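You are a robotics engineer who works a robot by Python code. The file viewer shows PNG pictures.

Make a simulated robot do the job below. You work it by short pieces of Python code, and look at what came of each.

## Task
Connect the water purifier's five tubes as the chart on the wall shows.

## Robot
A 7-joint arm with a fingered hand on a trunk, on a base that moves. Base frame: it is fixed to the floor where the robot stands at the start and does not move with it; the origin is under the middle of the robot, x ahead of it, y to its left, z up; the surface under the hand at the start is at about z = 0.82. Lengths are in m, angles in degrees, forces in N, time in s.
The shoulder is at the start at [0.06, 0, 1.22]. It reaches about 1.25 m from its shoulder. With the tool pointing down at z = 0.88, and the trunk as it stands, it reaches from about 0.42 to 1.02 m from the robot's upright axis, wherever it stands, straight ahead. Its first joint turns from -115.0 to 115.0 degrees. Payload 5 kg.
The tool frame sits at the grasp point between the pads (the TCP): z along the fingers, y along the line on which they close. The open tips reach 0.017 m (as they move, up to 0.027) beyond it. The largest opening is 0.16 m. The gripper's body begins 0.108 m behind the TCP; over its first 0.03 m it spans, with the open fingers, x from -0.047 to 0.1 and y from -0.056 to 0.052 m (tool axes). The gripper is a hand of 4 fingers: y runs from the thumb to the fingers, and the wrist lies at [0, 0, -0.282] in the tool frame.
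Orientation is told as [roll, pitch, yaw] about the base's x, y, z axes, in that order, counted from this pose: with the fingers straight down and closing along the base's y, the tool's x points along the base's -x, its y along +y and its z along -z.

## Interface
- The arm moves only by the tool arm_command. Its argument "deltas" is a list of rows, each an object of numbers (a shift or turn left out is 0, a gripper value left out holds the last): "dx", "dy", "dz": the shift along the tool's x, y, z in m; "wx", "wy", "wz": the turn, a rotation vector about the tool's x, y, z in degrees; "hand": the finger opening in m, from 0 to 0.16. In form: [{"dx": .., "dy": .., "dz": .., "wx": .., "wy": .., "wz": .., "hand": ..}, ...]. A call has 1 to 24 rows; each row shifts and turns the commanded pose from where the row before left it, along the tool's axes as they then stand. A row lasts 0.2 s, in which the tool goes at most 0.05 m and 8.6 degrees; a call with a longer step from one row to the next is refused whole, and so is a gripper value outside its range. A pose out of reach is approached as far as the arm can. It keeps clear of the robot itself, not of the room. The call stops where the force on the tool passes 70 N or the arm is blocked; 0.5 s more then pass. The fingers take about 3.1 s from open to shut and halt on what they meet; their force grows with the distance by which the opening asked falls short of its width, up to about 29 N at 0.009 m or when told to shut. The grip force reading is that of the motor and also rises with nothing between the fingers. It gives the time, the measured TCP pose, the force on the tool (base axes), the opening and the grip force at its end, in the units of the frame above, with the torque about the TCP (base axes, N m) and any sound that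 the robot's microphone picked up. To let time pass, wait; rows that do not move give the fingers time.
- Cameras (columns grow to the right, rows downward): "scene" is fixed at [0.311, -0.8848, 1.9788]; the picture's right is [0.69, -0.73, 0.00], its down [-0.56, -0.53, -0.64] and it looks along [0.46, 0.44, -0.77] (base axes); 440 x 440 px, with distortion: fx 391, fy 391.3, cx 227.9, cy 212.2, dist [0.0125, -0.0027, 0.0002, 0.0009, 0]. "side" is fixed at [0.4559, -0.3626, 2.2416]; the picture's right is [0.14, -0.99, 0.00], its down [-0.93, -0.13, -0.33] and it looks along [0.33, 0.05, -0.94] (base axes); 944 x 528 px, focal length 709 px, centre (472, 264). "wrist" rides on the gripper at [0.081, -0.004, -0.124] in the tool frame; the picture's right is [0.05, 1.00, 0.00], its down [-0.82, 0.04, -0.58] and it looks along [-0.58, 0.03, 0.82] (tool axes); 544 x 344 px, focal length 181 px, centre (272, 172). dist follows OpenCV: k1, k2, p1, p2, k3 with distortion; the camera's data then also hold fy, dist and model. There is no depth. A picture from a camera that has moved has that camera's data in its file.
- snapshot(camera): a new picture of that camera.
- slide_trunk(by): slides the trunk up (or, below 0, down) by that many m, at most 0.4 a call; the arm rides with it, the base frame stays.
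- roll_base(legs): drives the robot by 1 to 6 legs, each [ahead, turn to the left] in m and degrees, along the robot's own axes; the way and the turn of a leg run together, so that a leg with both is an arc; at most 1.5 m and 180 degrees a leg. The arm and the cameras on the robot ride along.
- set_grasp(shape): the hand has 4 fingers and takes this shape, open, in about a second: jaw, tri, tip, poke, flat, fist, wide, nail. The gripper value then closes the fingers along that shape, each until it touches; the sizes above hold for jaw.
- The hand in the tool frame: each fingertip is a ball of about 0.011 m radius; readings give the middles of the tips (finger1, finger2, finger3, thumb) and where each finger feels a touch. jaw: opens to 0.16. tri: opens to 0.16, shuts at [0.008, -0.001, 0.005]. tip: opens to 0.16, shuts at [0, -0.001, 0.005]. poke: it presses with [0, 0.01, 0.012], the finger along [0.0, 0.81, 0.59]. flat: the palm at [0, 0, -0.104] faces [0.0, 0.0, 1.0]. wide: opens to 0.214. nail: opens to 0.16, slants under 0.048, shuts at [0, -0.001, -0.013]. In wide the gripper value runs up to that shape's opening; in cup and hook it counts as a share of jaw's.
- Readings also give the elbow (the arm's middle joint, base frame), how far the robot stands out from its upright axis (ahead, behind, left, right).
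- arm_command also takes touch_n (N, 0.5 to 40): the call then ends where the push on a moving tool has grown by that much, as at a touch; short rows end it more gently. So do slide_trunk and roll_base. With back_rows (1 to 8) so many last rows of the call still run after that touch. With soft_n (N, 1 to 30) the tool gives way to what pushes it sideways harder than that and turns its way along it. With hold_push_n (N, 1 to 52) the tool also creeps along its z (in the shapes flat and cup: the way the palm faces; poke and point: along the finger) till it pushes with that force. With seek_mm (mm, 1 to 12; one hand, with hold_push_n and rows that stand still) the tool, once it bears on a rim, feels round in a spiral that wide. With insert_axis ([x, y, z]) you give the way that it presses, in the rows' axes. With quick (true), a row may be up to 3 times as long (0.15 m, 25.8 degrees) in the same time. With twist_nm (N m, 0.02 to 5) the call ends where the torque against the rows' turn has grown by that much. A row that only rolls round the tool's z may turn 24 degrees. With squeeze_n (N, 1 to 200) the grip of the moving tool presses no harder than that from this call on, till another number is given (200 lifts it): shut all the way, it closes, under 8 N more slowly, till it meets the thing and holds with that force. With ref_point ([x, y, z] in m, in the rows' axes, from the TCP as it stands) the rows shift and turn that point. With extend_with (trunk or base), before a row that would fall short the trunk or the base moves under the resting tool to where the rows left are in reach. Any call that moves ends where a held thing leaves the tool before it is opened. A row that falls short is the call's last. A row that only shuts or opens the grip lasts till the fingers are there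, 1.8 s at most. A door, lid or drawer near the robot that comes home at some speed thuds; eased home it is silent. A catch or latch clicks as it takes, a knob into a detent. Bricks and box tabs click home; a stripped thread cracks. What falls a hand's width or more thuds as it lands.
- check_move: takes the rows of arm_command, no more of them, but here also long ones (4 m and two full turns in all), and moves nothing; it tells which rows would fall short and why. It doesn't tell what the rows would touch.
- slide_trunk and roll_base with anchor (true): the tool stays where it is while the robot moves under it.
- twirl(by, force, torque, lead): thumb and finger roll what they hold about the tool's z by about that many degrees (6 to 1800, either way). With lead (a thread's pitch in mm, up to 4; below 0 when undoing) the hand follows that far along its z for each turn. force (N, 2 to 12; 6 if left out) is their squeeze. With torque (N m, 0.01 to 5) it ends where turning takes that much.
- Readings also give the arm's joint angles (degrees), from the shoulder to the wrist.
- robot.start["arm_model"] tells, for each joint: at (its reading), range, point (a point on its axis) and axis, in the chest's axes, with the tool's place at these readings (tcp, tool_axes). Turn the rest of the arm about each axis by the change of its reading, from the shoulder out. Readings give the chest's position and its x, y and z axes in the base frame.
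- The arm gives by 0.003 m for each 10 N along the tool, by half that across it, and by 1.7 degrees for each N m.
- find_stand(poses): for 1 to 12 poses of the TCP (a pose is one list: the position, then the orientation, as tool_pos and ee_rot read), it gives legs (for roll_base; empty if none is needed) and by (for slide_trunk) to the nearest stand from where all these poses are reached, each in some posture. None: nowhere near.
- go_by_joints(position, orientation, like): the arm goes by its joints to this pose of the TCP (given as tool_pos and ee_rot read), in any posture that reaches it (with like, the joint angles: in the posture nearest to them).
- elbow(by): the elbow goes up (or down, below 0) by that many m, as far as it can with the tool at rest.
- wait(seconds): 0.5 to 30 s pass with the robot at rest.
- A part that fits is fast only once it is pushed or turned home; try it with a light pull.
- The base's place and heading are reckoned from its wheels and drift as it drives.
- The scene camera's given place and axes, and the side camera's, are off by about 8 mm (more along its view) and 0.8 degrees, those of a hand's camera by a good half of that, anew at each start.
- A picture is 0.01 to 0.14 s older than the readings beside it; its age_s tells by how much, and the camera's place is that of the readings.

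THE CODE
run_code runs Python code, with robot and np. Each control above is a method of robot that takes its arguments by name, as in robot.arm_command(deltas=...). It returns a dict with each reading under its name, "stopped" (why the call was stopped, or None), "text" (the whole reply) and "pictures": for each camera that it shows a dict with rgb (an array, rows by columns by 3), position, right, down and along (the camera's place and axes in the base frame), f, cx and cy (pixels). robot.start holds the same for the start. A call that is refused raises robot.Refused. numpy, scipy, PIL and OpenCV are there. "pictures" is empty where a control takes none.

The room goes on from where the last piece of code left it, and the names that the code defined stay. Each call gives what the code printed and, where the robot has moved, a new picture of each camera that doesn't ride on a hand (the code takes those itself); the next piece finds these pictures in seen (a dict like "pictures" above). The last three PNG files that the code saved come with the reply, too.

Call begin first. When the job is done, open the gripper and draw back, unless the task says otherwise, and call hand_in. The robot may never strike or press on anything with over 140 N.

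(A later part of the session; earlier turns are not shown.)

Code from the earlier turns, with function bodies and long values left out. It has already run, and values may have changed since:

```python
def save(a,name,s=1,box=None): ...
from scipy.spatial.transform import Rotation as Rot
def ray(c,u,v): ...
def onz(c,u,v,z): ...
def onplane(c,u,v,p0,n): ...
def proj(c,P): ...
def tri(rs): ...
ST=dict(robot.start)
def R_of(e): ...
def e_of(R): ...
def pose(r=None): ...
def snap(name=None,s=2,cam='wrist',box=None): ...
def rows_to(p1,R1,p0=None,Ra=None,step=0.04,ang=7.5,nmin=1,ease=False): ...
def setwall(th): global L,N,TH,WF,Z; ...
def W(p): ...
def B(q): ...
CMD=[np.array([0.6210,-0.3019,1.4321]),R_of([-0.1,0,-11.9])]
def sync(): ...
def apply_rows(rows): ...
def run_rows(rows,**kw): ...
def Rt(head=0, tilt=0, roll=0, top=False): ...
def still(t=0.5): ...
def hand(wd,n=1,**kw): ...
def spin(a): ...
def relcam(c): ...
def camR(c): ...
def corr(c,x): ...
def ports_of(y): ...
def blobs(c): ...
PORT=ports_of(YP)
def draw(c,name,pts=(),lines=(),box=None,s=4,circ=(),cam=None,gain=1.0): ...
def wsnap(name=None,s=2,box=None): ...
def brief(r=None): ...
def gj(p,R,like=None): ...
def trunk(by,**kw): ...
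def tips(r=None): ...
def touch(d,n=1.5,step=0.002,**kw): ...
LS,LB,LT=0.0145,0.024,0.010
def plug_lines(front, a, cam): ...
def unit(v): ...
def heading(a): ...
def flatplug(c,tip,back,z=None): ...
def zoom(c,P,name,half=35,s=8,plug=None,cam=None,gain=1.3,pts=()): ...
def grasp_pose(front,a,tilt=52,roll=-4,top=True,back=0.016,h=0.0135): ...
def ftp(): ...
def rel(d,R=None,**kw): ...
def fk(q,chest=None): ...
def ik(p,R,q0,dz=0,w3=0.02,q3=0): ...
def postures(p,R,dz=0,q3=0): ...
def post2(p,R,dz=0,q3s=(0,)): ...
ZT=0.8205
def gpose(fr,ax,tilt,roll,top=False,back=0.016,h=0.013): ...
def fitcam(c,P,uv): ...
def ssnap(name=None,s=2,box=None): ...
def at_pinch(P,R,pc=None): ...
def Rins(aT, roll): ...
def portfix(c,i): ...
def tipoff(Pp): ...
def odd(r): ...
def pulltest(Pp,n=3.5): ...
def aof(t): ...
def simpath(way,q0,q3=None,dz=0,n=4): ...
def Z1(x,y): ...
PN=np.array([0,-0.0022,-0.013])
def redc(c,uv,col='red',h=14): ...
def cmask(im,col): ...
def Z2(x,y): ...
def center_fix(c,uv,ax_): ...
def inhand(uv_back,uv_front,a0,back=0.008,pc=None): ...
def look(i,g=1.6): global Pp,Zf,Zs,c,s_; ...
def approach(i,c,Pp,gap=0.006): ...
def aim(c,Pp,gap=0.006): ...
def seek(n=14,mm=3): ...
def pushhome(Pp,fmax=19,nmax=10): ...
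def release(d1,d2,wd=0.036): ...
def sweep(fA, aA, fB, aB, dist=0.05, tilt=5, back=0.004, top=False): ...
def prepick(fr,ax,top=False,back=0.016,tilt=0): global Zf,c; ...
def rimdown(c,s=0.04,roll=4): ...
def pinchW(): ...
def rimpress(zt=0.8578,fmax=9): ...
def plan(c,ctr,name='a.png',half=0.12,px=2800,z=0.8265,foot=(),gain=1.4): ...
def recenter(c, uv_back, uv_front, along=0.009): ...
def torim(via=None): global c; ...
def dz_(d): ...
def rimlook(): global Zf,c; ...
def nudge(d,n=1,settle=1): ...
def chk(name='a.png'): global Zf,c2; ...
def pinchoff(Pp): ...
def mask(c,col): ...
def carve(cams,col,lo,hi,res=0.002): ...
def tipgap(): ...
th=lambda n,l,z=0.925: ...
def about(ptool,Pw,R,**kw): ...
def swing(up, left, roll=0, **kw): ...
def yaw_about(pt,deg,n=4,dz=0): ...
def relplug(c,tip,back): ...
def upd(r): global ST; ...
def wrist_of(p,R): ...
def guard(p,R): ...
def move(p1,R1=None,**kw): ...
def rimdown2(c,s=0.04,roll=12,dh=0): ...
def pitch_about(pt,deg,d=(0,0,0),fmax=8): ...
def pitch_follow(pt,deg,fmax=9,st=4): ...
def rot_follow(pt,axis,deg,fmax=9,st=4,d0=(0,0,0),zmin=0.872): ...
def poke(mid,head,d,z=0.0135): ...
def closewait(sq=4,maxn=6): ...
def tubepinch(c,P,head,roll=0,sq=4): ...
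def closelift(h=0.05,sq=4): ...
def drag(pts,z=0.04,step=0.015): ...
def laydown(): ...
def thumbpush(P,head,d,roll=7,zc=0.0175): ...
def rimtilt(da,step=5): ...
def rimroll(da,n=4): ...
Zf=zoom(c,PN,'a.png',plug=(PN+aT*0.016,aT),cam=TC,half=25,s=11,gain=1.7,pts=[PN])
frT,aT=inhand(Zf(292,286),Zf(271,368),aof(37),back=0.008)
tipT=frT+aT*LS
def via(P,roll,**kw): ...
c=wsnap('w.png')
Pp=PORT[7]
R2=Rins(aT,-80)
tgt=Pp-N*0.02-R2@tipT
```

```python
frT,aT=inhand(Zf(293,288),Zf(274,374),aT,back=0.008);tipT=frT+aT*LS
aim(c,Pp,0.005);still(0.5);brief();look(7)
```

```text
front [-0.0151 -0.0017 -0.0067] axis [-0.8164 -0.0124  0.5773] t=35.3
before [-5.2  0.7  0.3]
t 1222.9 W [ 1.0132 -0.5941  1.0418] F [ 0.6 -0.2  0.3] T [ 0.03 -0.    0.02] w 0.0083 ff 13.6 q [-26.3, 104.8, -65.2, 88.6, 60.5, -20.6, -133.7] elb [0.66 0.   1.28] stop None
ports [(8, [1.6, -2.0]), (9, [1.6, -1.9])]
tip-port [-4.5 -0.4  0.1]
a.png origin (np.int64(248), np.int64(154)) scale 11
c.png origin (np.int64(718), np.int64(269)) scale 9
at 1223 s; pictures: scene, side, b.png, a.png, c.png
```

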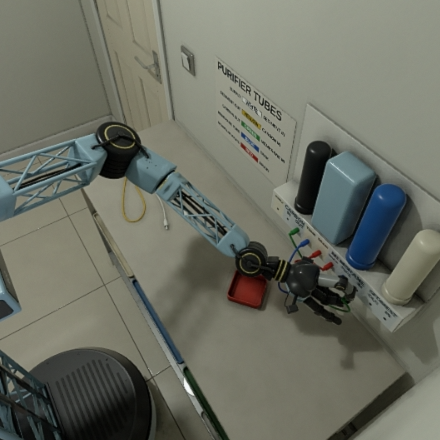

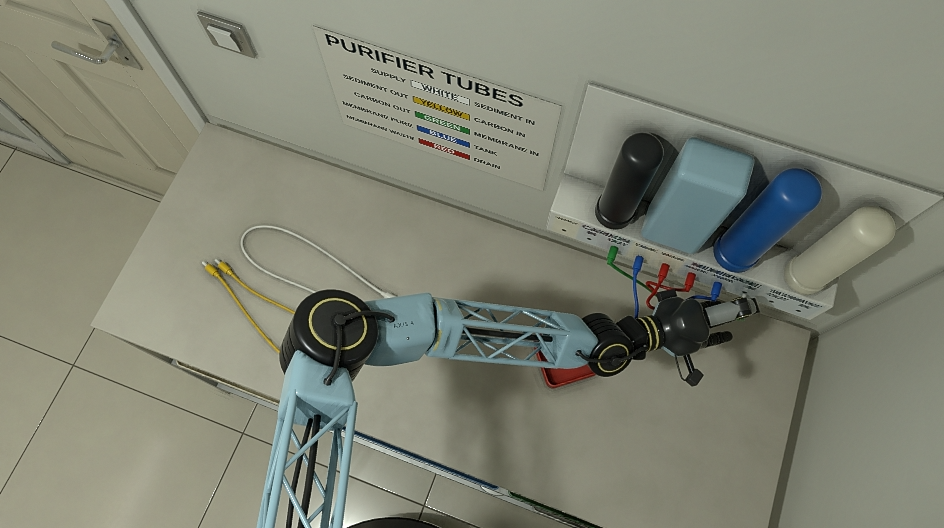

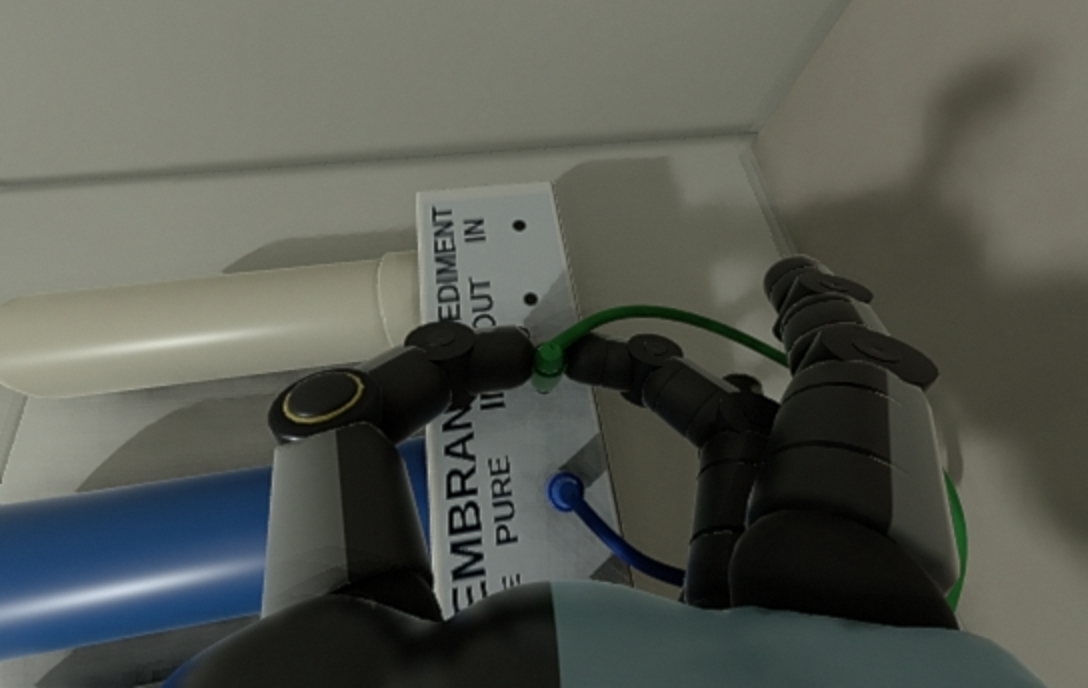

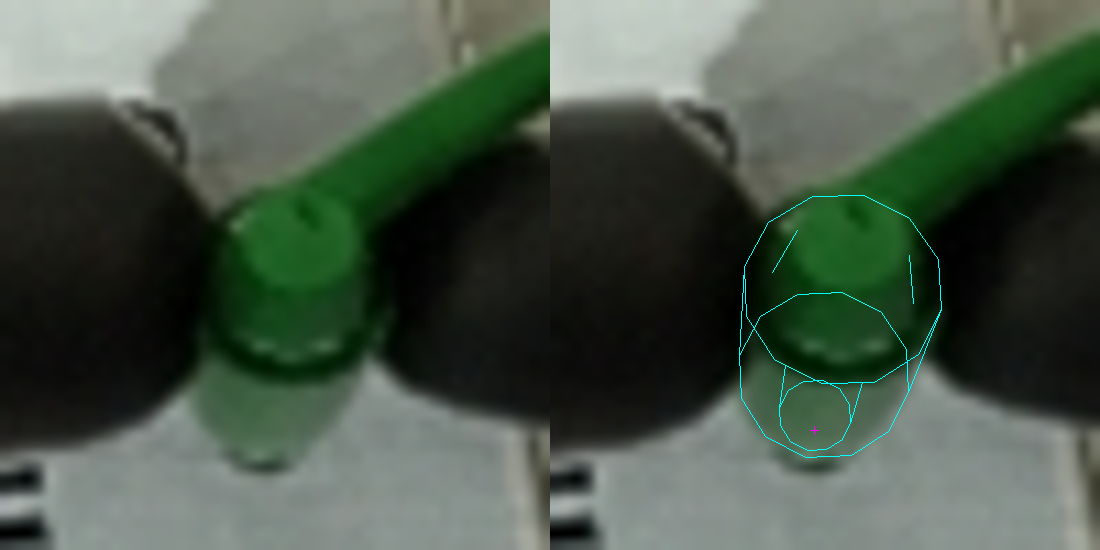

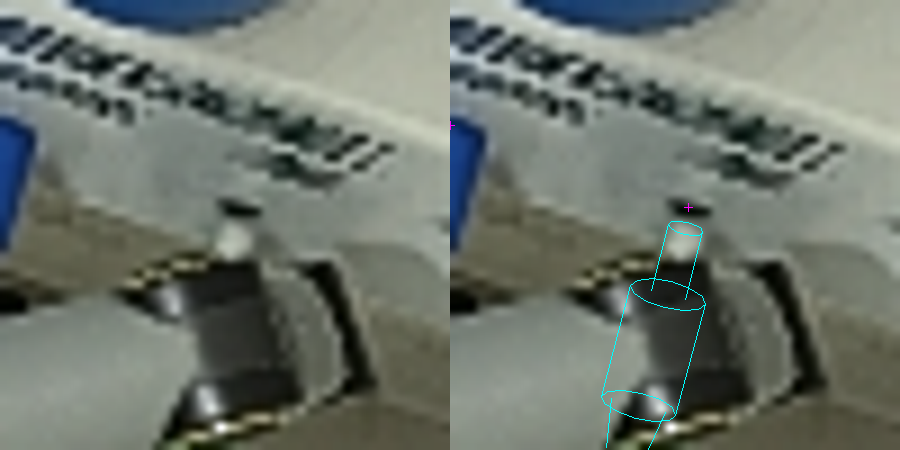

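```python
r=touch(N*0.012+L*0.0003,3.5,step=0.001);brief();print(tipoff(Pp),pinchoff(Pp));ftp()
chk();s=ssnap('s.png',5,(620,240,800,380))
```

```text
t 1226.2 W [ 1.0221 -0.594   1.0411] F [-1.2 -0.8  0.3] T [ 0.04 -0.01  0.04] w 0.0085 ff 13.9 q [-26.2, 105.4, -66.3, 87.1, 62.2, -19.2, -134.9] elb [0.66 0.   1.28] stop stopped in row 13: the force on the tool changed by as much as was asked; the commanded pose now lies on the row's line, as far along as the tool got
[ 3.6 -1.1  1.4] [-26.9  -4.7   1.5]
   w 0.0085 ff 13.9 [[0.0301, 0.0948, 0.0034], [0.0001, 0.0133, -0.012], [-0.03, 0.0942, 0.0041], [0.0001, -0.0182, -0.0154]] [None, [-0.0013, 0.0051, -0.0141], None, [-0.0011, -0.0095, -0.0146]]
a.png origin (np.int64(248), np.int64(154)) scale 11
at 1226 s; pictures: scene, side, a.png, s.png
```

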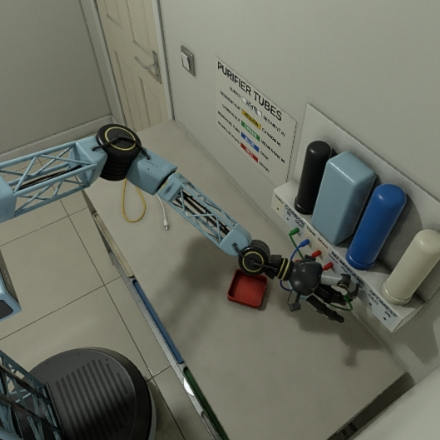

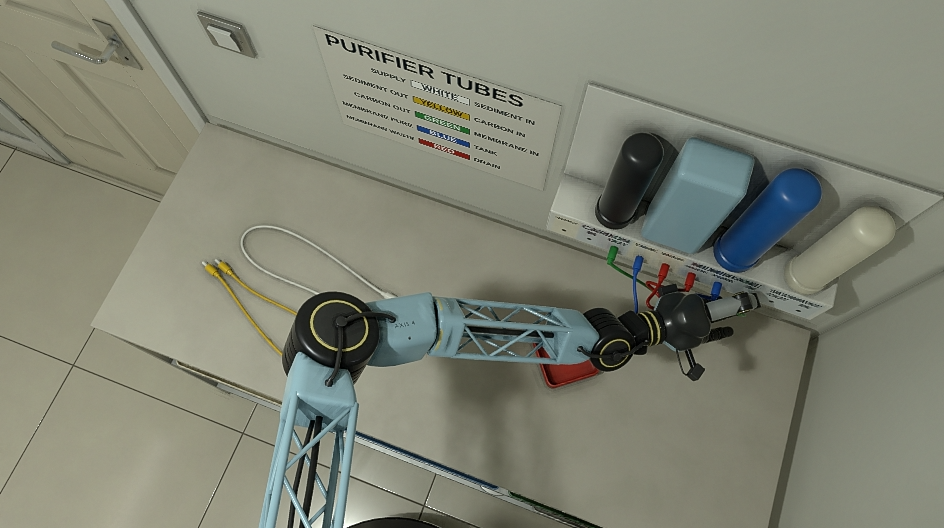

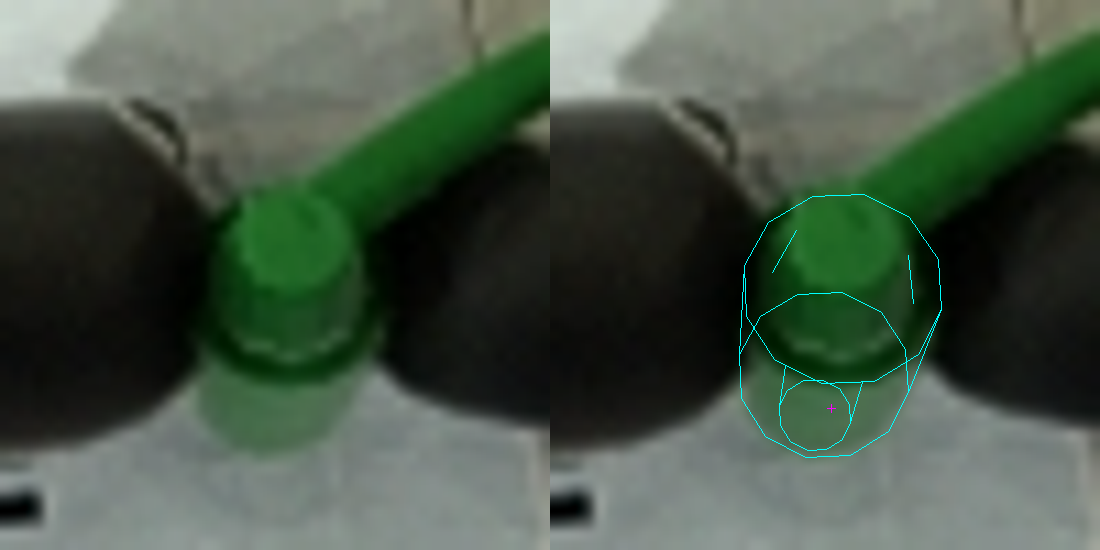

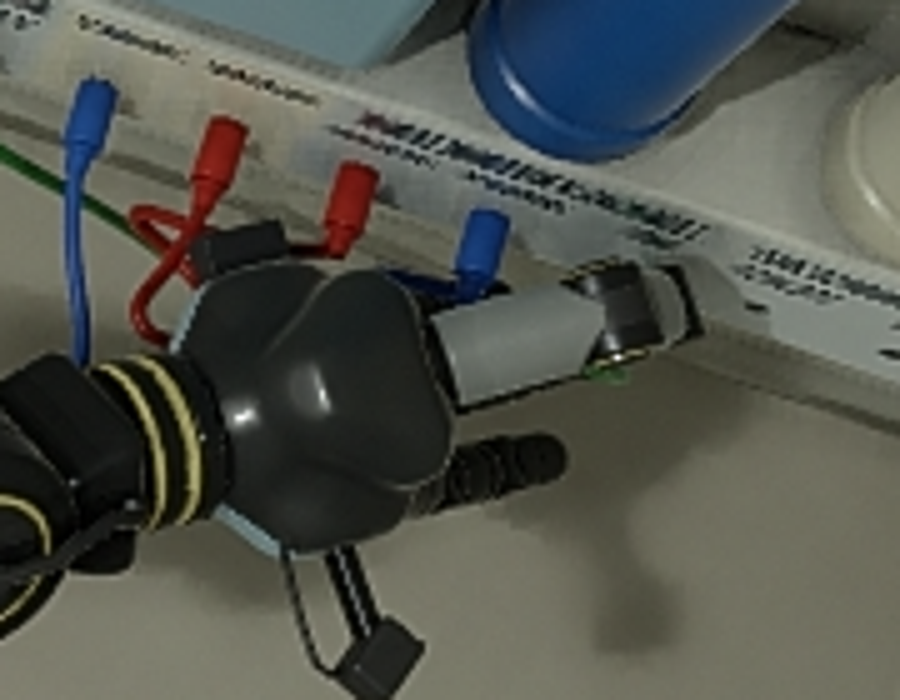

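```python
pushhome(Pp,fmax=6,nmax=2)
nudge(-N*0.001);print(W(ST['wrist_force']).round(1))
run_rows([{},{}],squeeze_n=2.5);ftp()
P=CMD[0]+CMD[1]@PN
for k in range(3):
    R=CMD[1]@Rot.from_rotvec([0,-3,0],degrees=True).as_matrix();P=P+L*0.0006
    run_rows(rows_to(P-R@PN,R,CMD[0],CMD[1],nmin=2)+[{}])
    print(pinchoff(Pp),W(ST['wrist_force']).round(1),ST['gripper_width'],ST['joint angles'])
ftp();chk();s=ssnap('s.png',5,(620,240,800,380))
```

```text
push F [-4.8  0.   0.8] [ 4.9 -0.6  0.9] w 0.0088 13.8 []
   push F [-3.8 -0.2  2.3] [ 7.8 -2.8  0.3] w 0.0088 13.9 []
   w 0.0088 ff 13.9 [[0.0301, 0.0948, 0.0034], [0.0001, 0.0135, -0.0139], [-0.03, 0.0942, 0.0041], [0.0001, -0.0182, -0.0154]] [None, [-0.0012, 0.0053, -0.014], None, [-0.001, -0.0094, -0.0147]]
[-4.2  0.   0.9]
   w 0.0087 ff 3.7 [[0.0299, 0.0969, 0.0031], [-0.0001, 0.0122, -0.0119], [-0.0301, 0.098, 0.0035], [-0.0005, -0.0187, -0.0141]] [None, [-0.001, 0.0055, -0.0128], None, [-0.0013, -0.0094, -0.0153]]
[-22.3  -5.1   0.2] [-2.5  0.3  0.6] 0.0082 [-24.9, 104.2, -64.4, 87.8, 55.4, -24.1, -130.6]
[-22.6  -4.3   1.7] [-2.9 -0.9  0.4] 0.0081 [-24.0, 103.1, -62.8, 88.8, 50.1, -28.4, -126.9]
[-23.   -3.    1.5] [-2.6 -0.9 -0.3] 0.0078 [-22.9, 102.3, -61.5, 89.9, 44.7, -33.2, -123.1]
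   w 0.0078 ff 2.6 [[0.0301, 0.1125, -0.0039], [0.0007, 0.0134, -0.0112], [-0.0306, 0.1122, -0.0045], [-0.0004, -0.0188, -0.0126]] [None, [-0.0014, 0.0061, -0.0118], None, [-0.0012, -0.009, -0.0141]]
a.png origin (np.int64(248), np.int64(154)) scale 11
at 1232 s; pictures: scene, side, a.png, s.png
```

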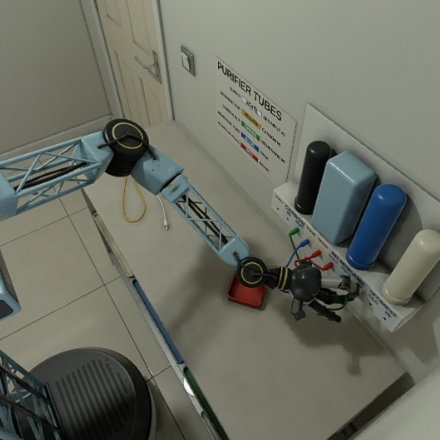

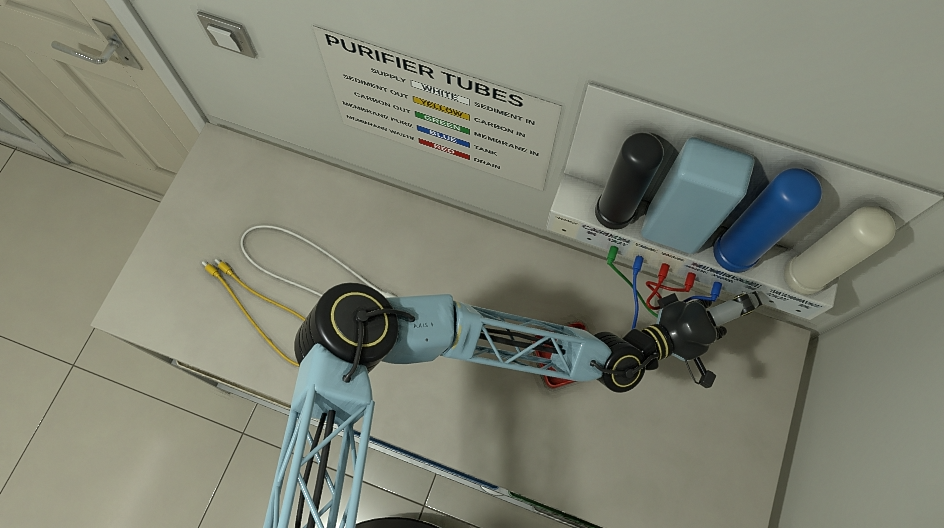

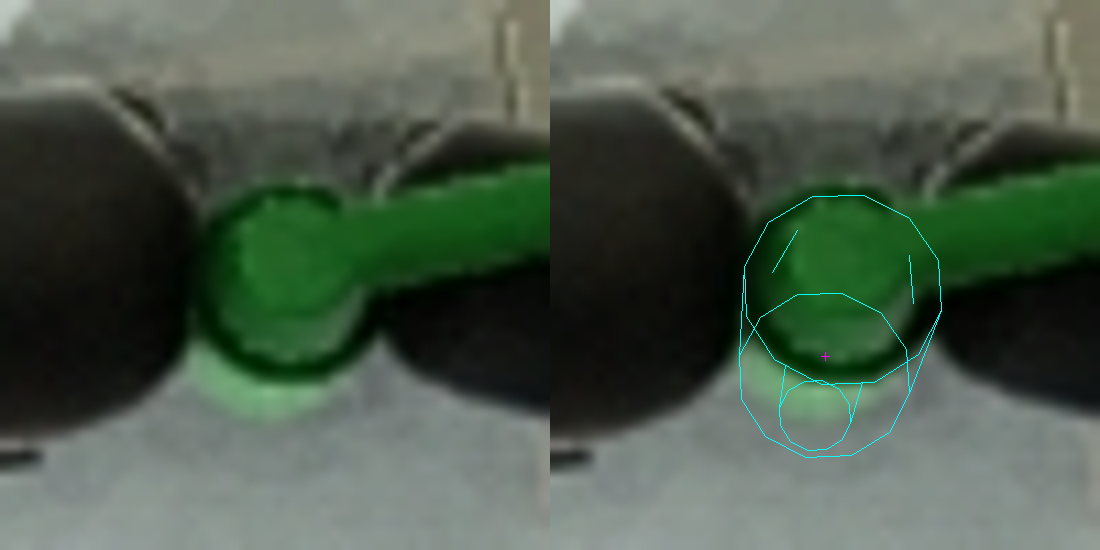

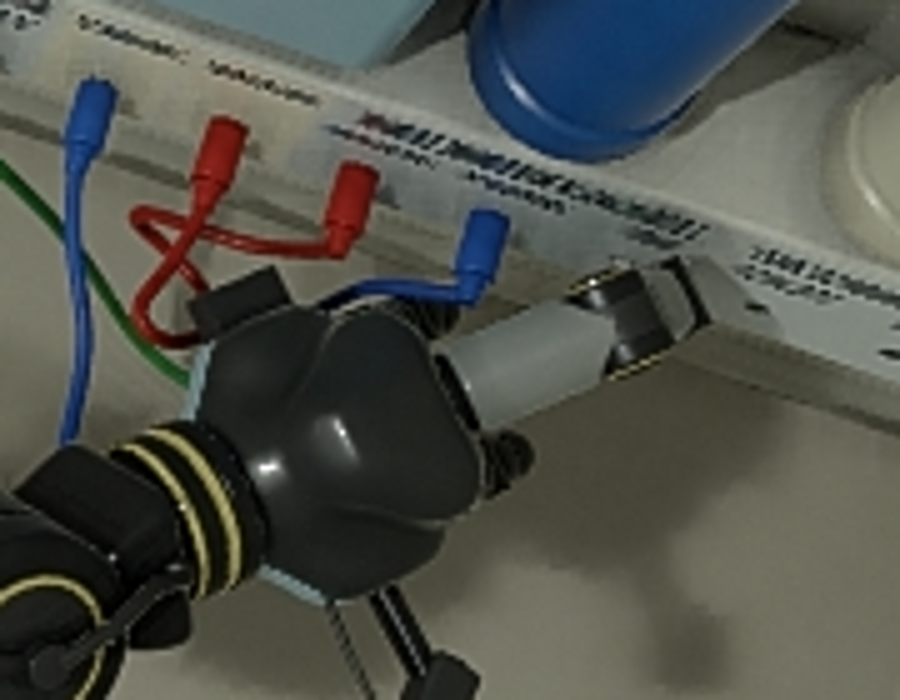

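```python
run_rows([{},{}],squeeze_n=1.0)
side=unit(np.cross(CMD[1][:,1],N));side*=np.sign(side@L)
for k in range(2):
    nudge(side*0.001,1,2);print(pinchoff(Pp),W(ST['wrist_force']).round(1));ftp()
chk()
```

```text
[-21.8  -3.3   1.8] [-1.8  0.4 -0.8]
   w 0.0086 ff 1.3 [[0.0301, 0.1184, -0.01], [0.0007, 0.0134, -0.0112], [-0.0298, 0.1193, -0.0098], [0.0009, -0.0198, -0.0142]] [None, [-0.0017, 0.005, -0.0122], None, [-0.0012, -0.0084, -0.0141]]
[-23.3  -2.1   0.8] [-0.6 -2.4 -0.4]
   w 0.0085 ff 0.9 [[0.0301, 0.1184, -0.01], [0.0007, 0.0134, -0.0112], [-0.0306, 0.1199, -0.0102], [0.0009, -0.0198, -0.0142]] [None, [-0.0012, 0.0059, -0.0126], None, [-0.0007, -0.0091, -0.0137]]
a.png origin (np.int64(248), np.int64(154)) scale 11
at 1235 s; pictures: scene, side, a.png
```

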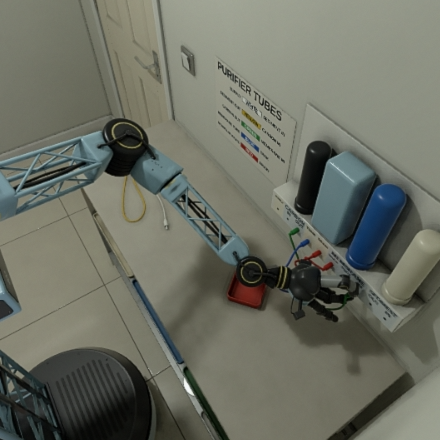

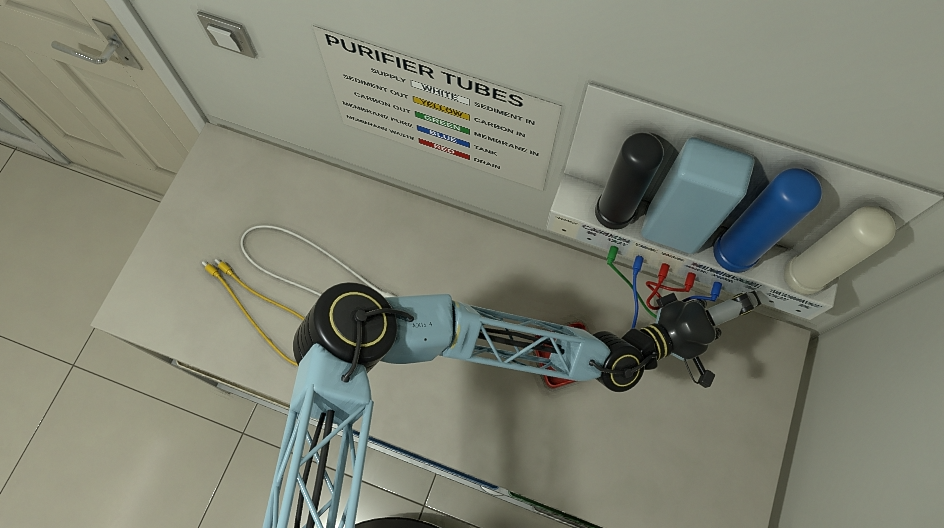

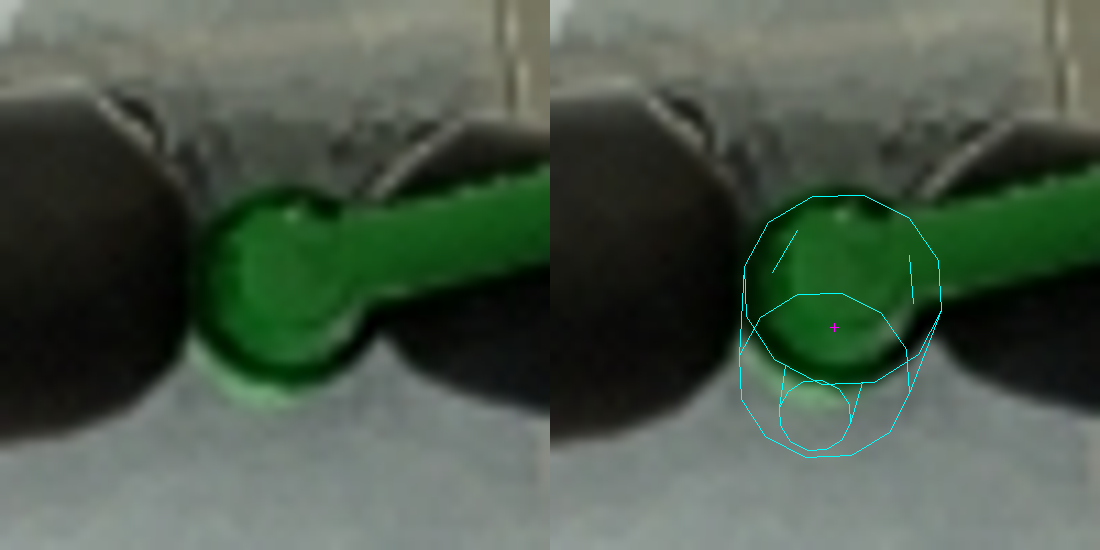

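```python
nudge(-side*0.0007,1,1)
run_rows([{},{}],squeeze_n=14);ftp()
p_,R_=pose();aT=R_.T@N;frT=PN+R_.T@(side*0.002)+aT*0.016;tipT=frT+aT*LS;print(tipoff(Pp))
sn=pushhome(Pp,fmax=19,nmax=10);print(sn,pinchoff(Pp));chk()
```

```text
w 0.0082 ff 6.4 [[0.0299, 0.1059, -0.0011], [0.0, 0.0127, -0.0114], [-0.0296, 0.1096, -0.0027], [0.0, -0.0186, -0.0133]] [None, [-0.0008, 0.0051, -0.012], None, [-0.0008, -0.0085, -0.0139]]
[ 7.4 -0.6  0.8]
   push F [-3.  -1.3 -0.9] [8.  1.  2.7] w 0.0076 14.9 []
   push F [-6.3 -1.1 -1.8] [ 8.7 -1.7  1.8] w 0.008 13.9 []
   push F [-7.6 -2.6  1.2] [ 9.7 -1.3  1.3] w 0.0082 14.1 []
   push F [-10.5  -1.3  -1.7] [10.1 -1.5  1.3] w 0.0084 14.1 []
   push F [-11.2  -1.8  -0.1] [10.5 -1.6  0.9] w 0.0089 14.1 []
   push F [-13.8  -1.5  -0.8] [12.2 -3.   2.2] w 0.0089 13.9 []
   !! heard: snap
   push F [-13.5  -1.    0.6] [16.4 -3.4  1.9] w 0.0089 14.0 ['heard: snap']
   push F [-15.   -1.   -0.6] [16.7 -3.7  2.1] w 0.0093 14.0 []
   w 0.0093 ff 14.0 [[0.0303, 0.0944, 0.0037], [0.0, 0.0125, -0.013], [-0.0305, 0.1048, 0.0009], [0.0003, -0.018, -0.0148]] [None, [-0.0009, 0.0063, -0.0142], None, [-0.0011, -0.0078, -0.0158]]
True [-13.8  -5.7   1.8]
a.png origin (np.int64(248), np.int64(154)) scale 11
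at 1242 s; pictures: scene, side, a.png
```

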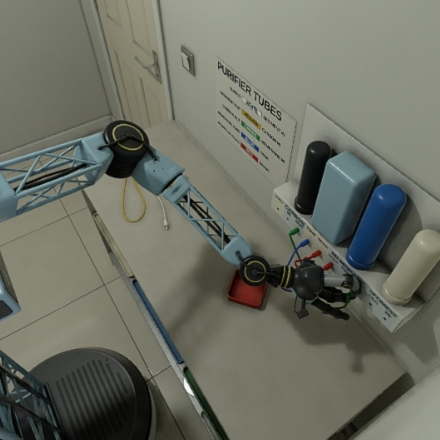

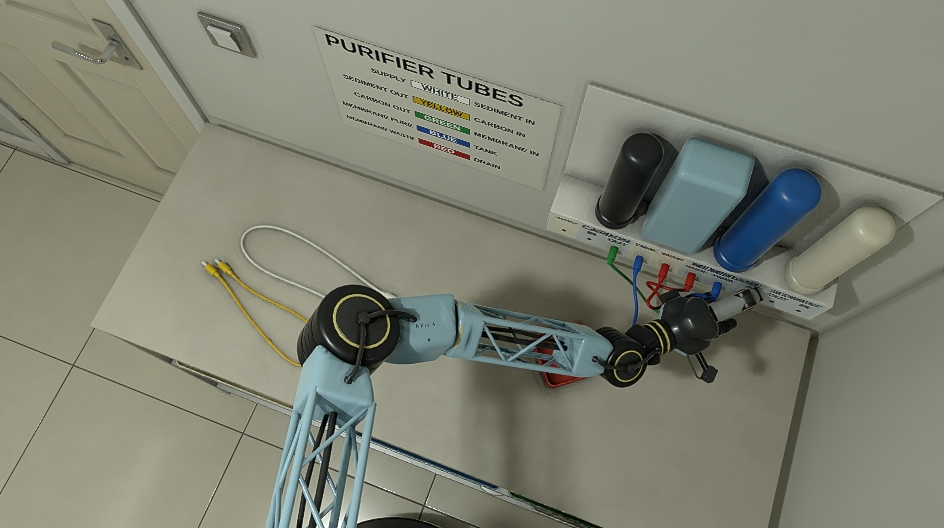

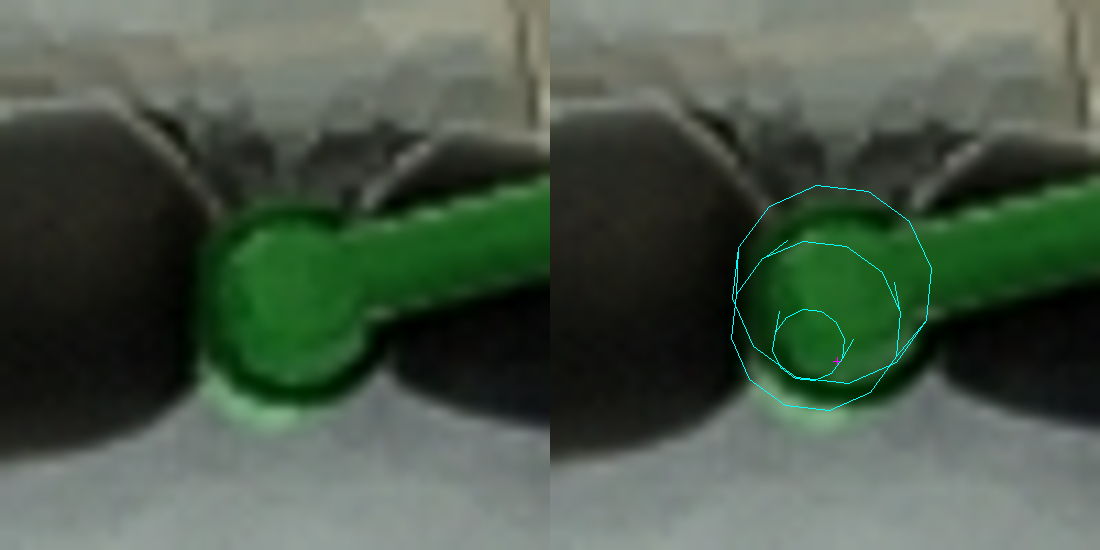

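```python
pulltest(Pp)
hand(0.04,1);sync()
r=touch(B((-0.04,0.035,0.004)),3.5,step=0.003);brief()
c=wsnap('w.png');s=ssnap('s.png',5,(600,230,800,400));sc=snap('c.png',5,'scene',(230,200,400,360))
```

```text
pull F -8.9 [16.2 -3.3  2.1]
   pull F -4.2 [15.2 -1.8  0.6]
   pull F 0.1 [15.3 -2.6  1.3]
   pull F 2.9 [15.  -2.5  1.5]
   pull F 4.2 [14.8 -2.4  1.3]
t 1251.7 W [ 0.994  -0.557   1.0432] F [-0.4  0.1  0.2] T [-0.02  0.01  0.01] w 0.0392 ff 0.2 q [-28.0, 101.3, -59.5, 97.0, 44.9, -35.6, -121.3] elb [0.66 0.02 1.31] stop None
at 1252 s; pictures: scene, side, w.png, s.png, c.png
```

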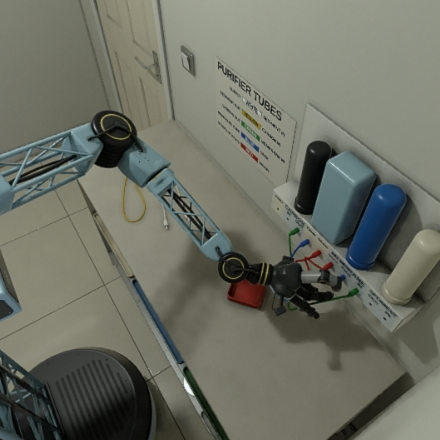

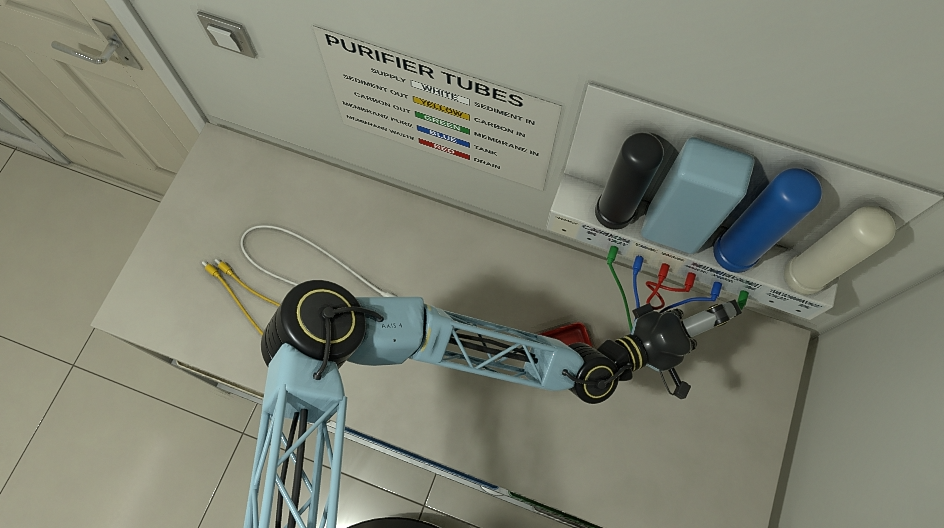

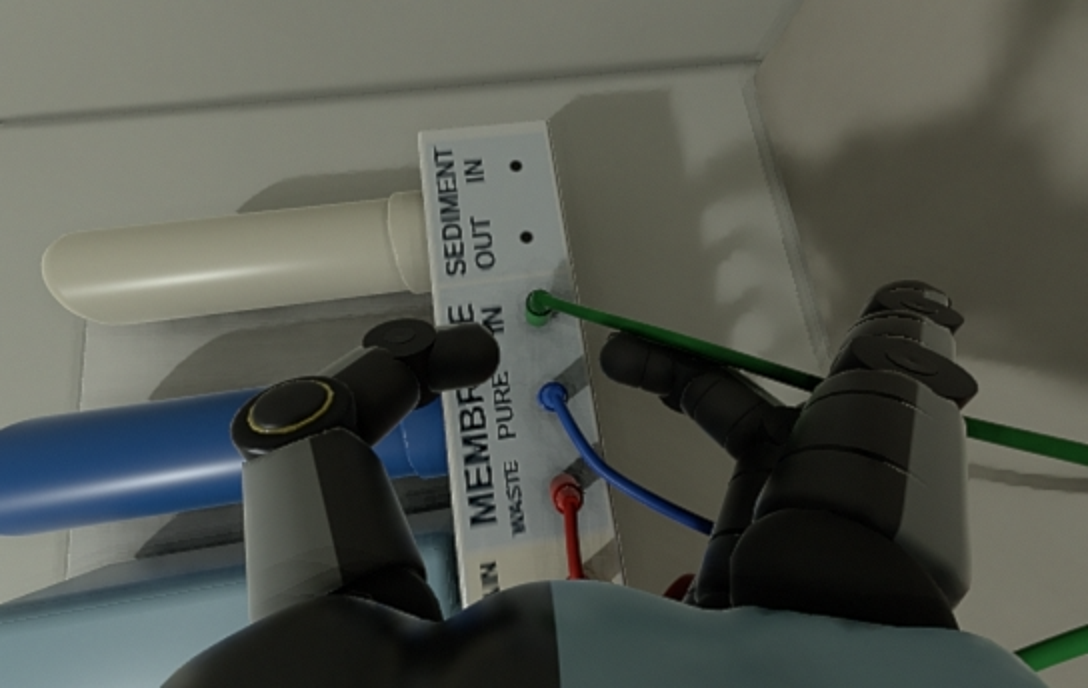

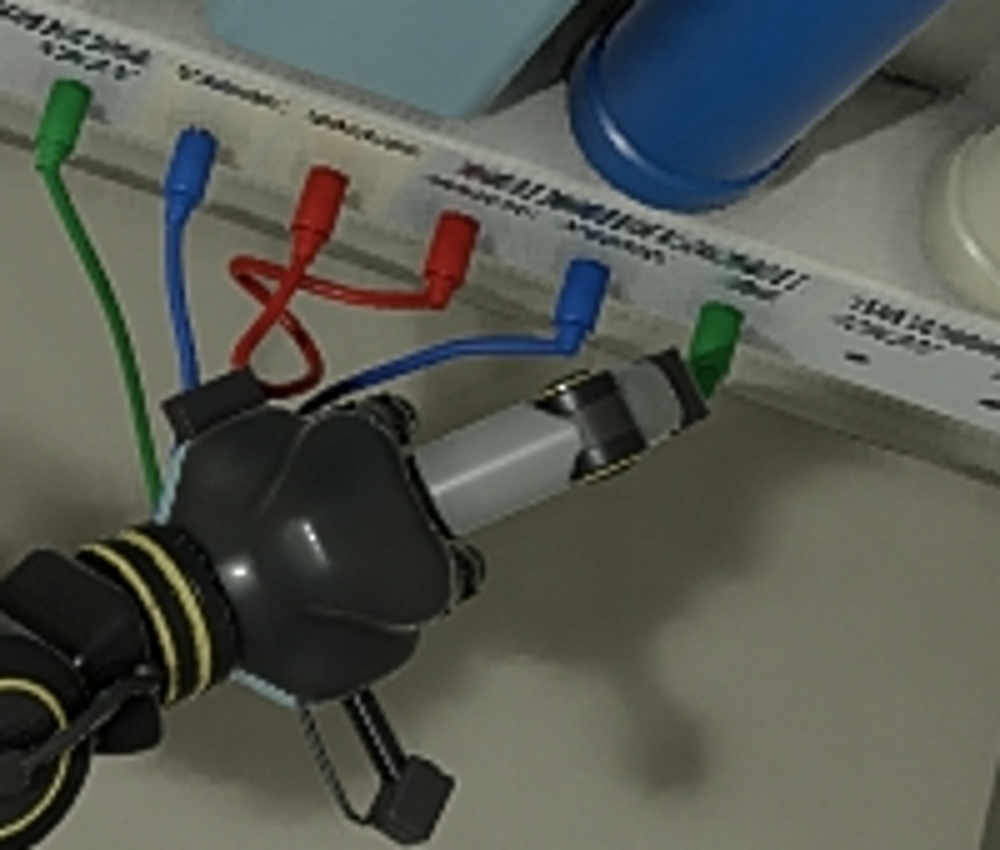

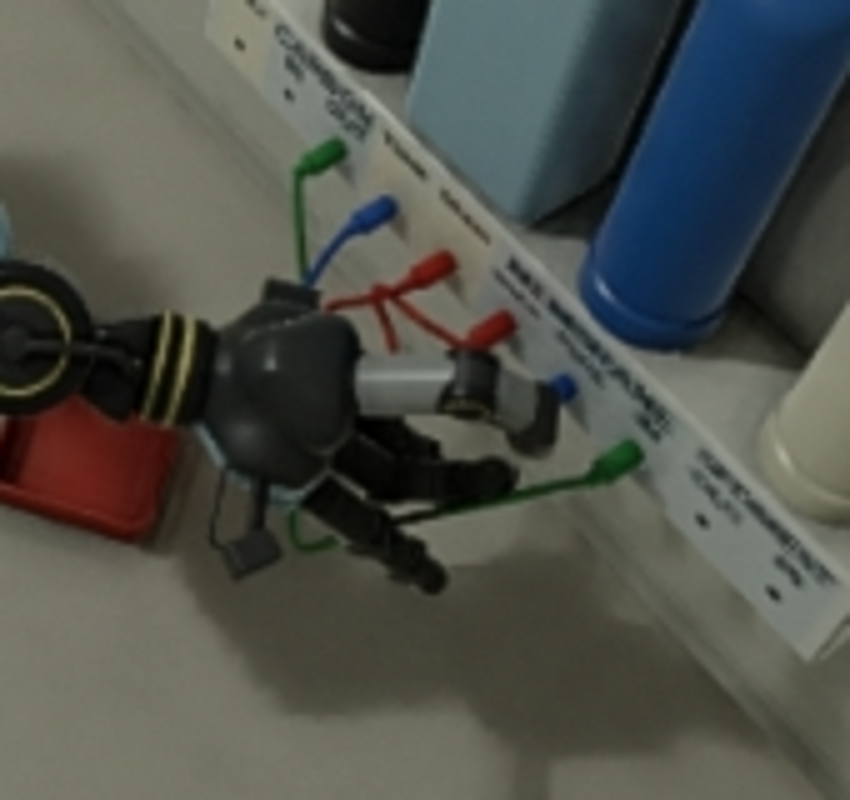

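```python
print(tips())
r=touch(B((-0.045,0.0,0.05)),3,step=0.004);brief()
if not r['stopped']:
    r=touch(B((-0.03,0.0,0.08)),3,step=0.005);brief()
c=wsnap('w.png');s=ssnap('s.png',5,(600,230,800,400));sc=snap('c.png',5,'scene',(230,200,400,360))
```

```text
[[ 0.9603 -0.5439  0.9196]
 [ 0.9851 -0.5427  1.0153]
 [ 1.0046 -0.5051  0.9281]
 [ 0.9845 -0.5539  1.0773]]
t 1255.5 W [ 0.9485 -0.558   1.0954] F [-0.2 -0.2  1.3] T [ 0.02 -0.02  0.  ] w 0.04 ff 0.1 q [-29.3, 95.9, -58.8, 107.3, 37.1, -41.2, -116.1] elb [0.67 0.04 1.36] stop None
t 1259.7 W [ 0.9177 -0.5574  1.1751] F [ 0.2 -1.   0. ] T [-0.04 -0.02 -0.03] w 0.04 ff 0.0 q [-30.5, 87.0, -61.4, 116.9, 27.3, -44.9, -113.2] elb [0.67 0.05 1.43] stop None
at 1261 s; pictures: scene, side, w.png, s.png, c.png
```

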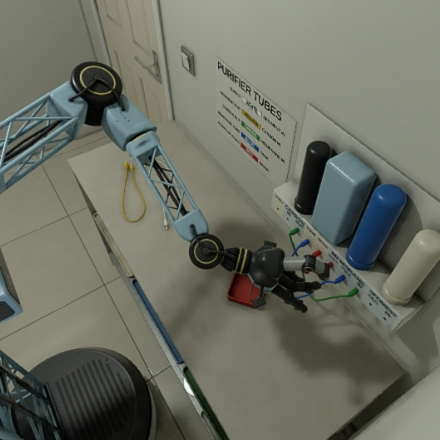

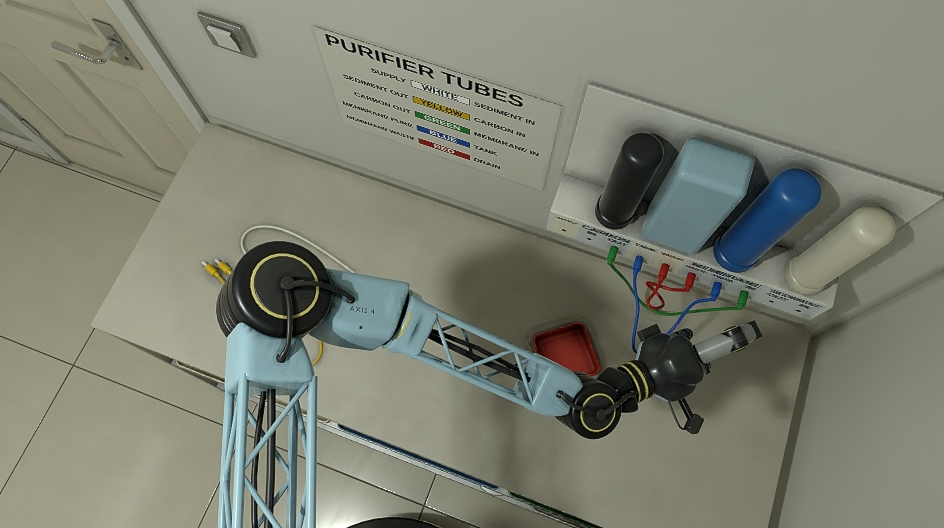

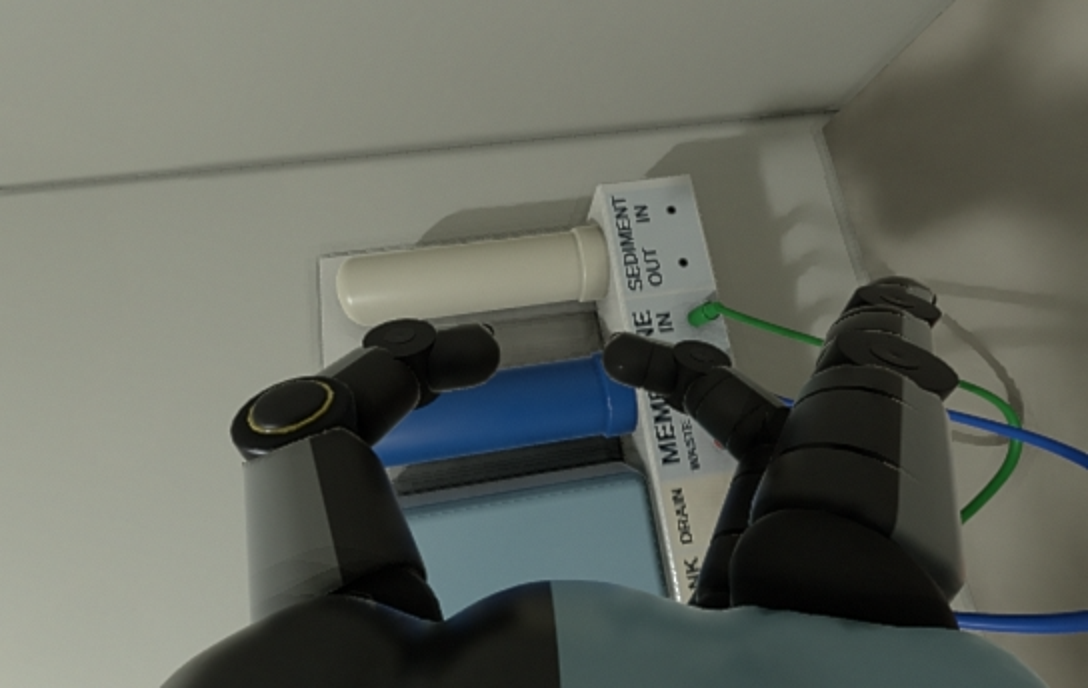

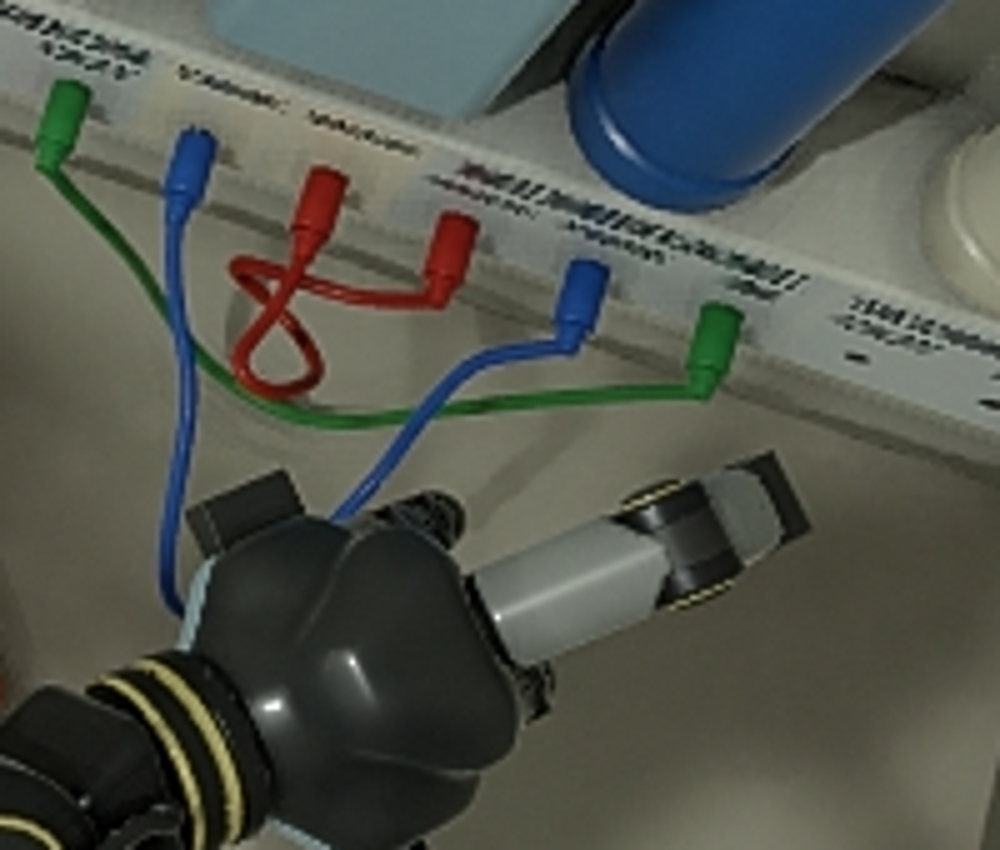

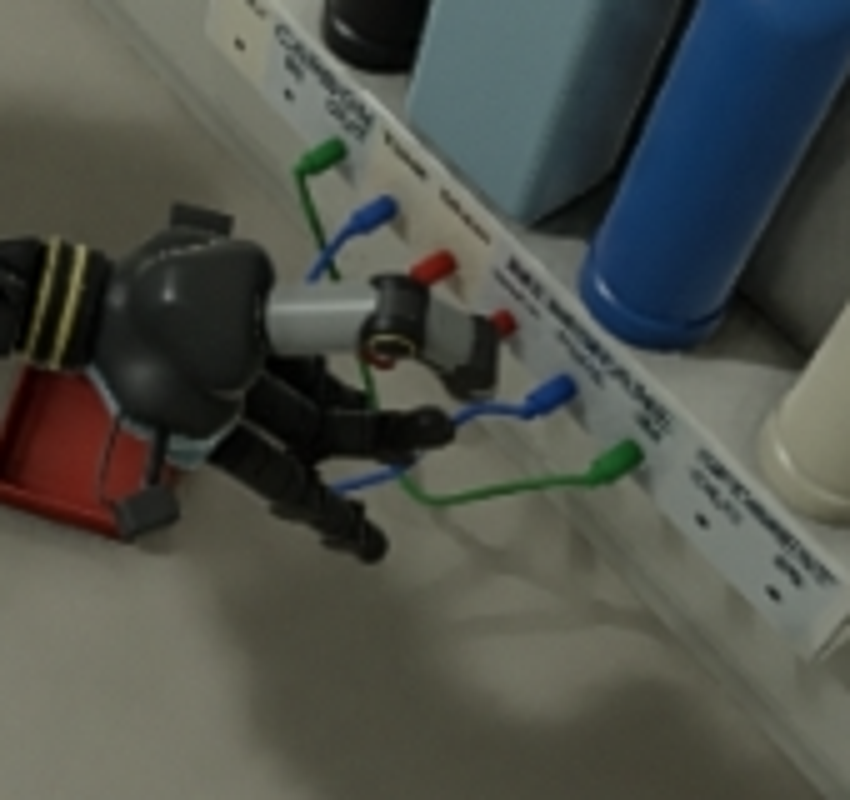

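```python
hand(0.02,0)
for (P_,h_,t_,r_) in [((0.82,-0.42,1.15),0,35,-40),((0.76,-0.15,1.05),-10,15,-5),((0.70,0.16,0.90),-18,0,0)]:
    R=Rt(h_,t_,r_);move(at_pinch(B(P_),R),R,step=0.035,ang=7,quiet=True);brief()
still(0.5)
c=wsnap('w.png');f=plan(c,(0.71,0.22),'a.png',half=0.13,px=3000,z=ZT+0.003)
```

```text
t 1264.0 W [ 0.8276 -0.4242  1.1403] F [-0.7 -0.2 -0.6] T [ 0.01 -0.01 -0.01] w 0.02 ff 0.1 q [-26.8, 55.3, -44.8, 131.7, 4.9, -34.6, -98.7] elb [ 0.62 -0.01  1.69] stop None
t 1267.1 W [ 0.7639 -0.1506  1.0355] F [0.5 0.5 0.6] T [-0.01  0.01 -0.01] w 0.02 ff 0.1 q [-18.6, 46.3, -12.8, 128.3, 7.0, -6.6, -77.4] elb [ 0.59 -0.06  1.75] stop None
t 1270.5 W [0.7012 0.1602 0.886 ] F [-0.   0.1 -1.3] T [0.04 0.03 0.01] w 0.02 ff 0.1 q [-38.8, 64.7, -4.9, 106.3, 25.0, 10.2, -60.3] elb [0.59 0.12 1.61] stop None
at 1271 s; pictures: scene, side, w.png, a.png
```

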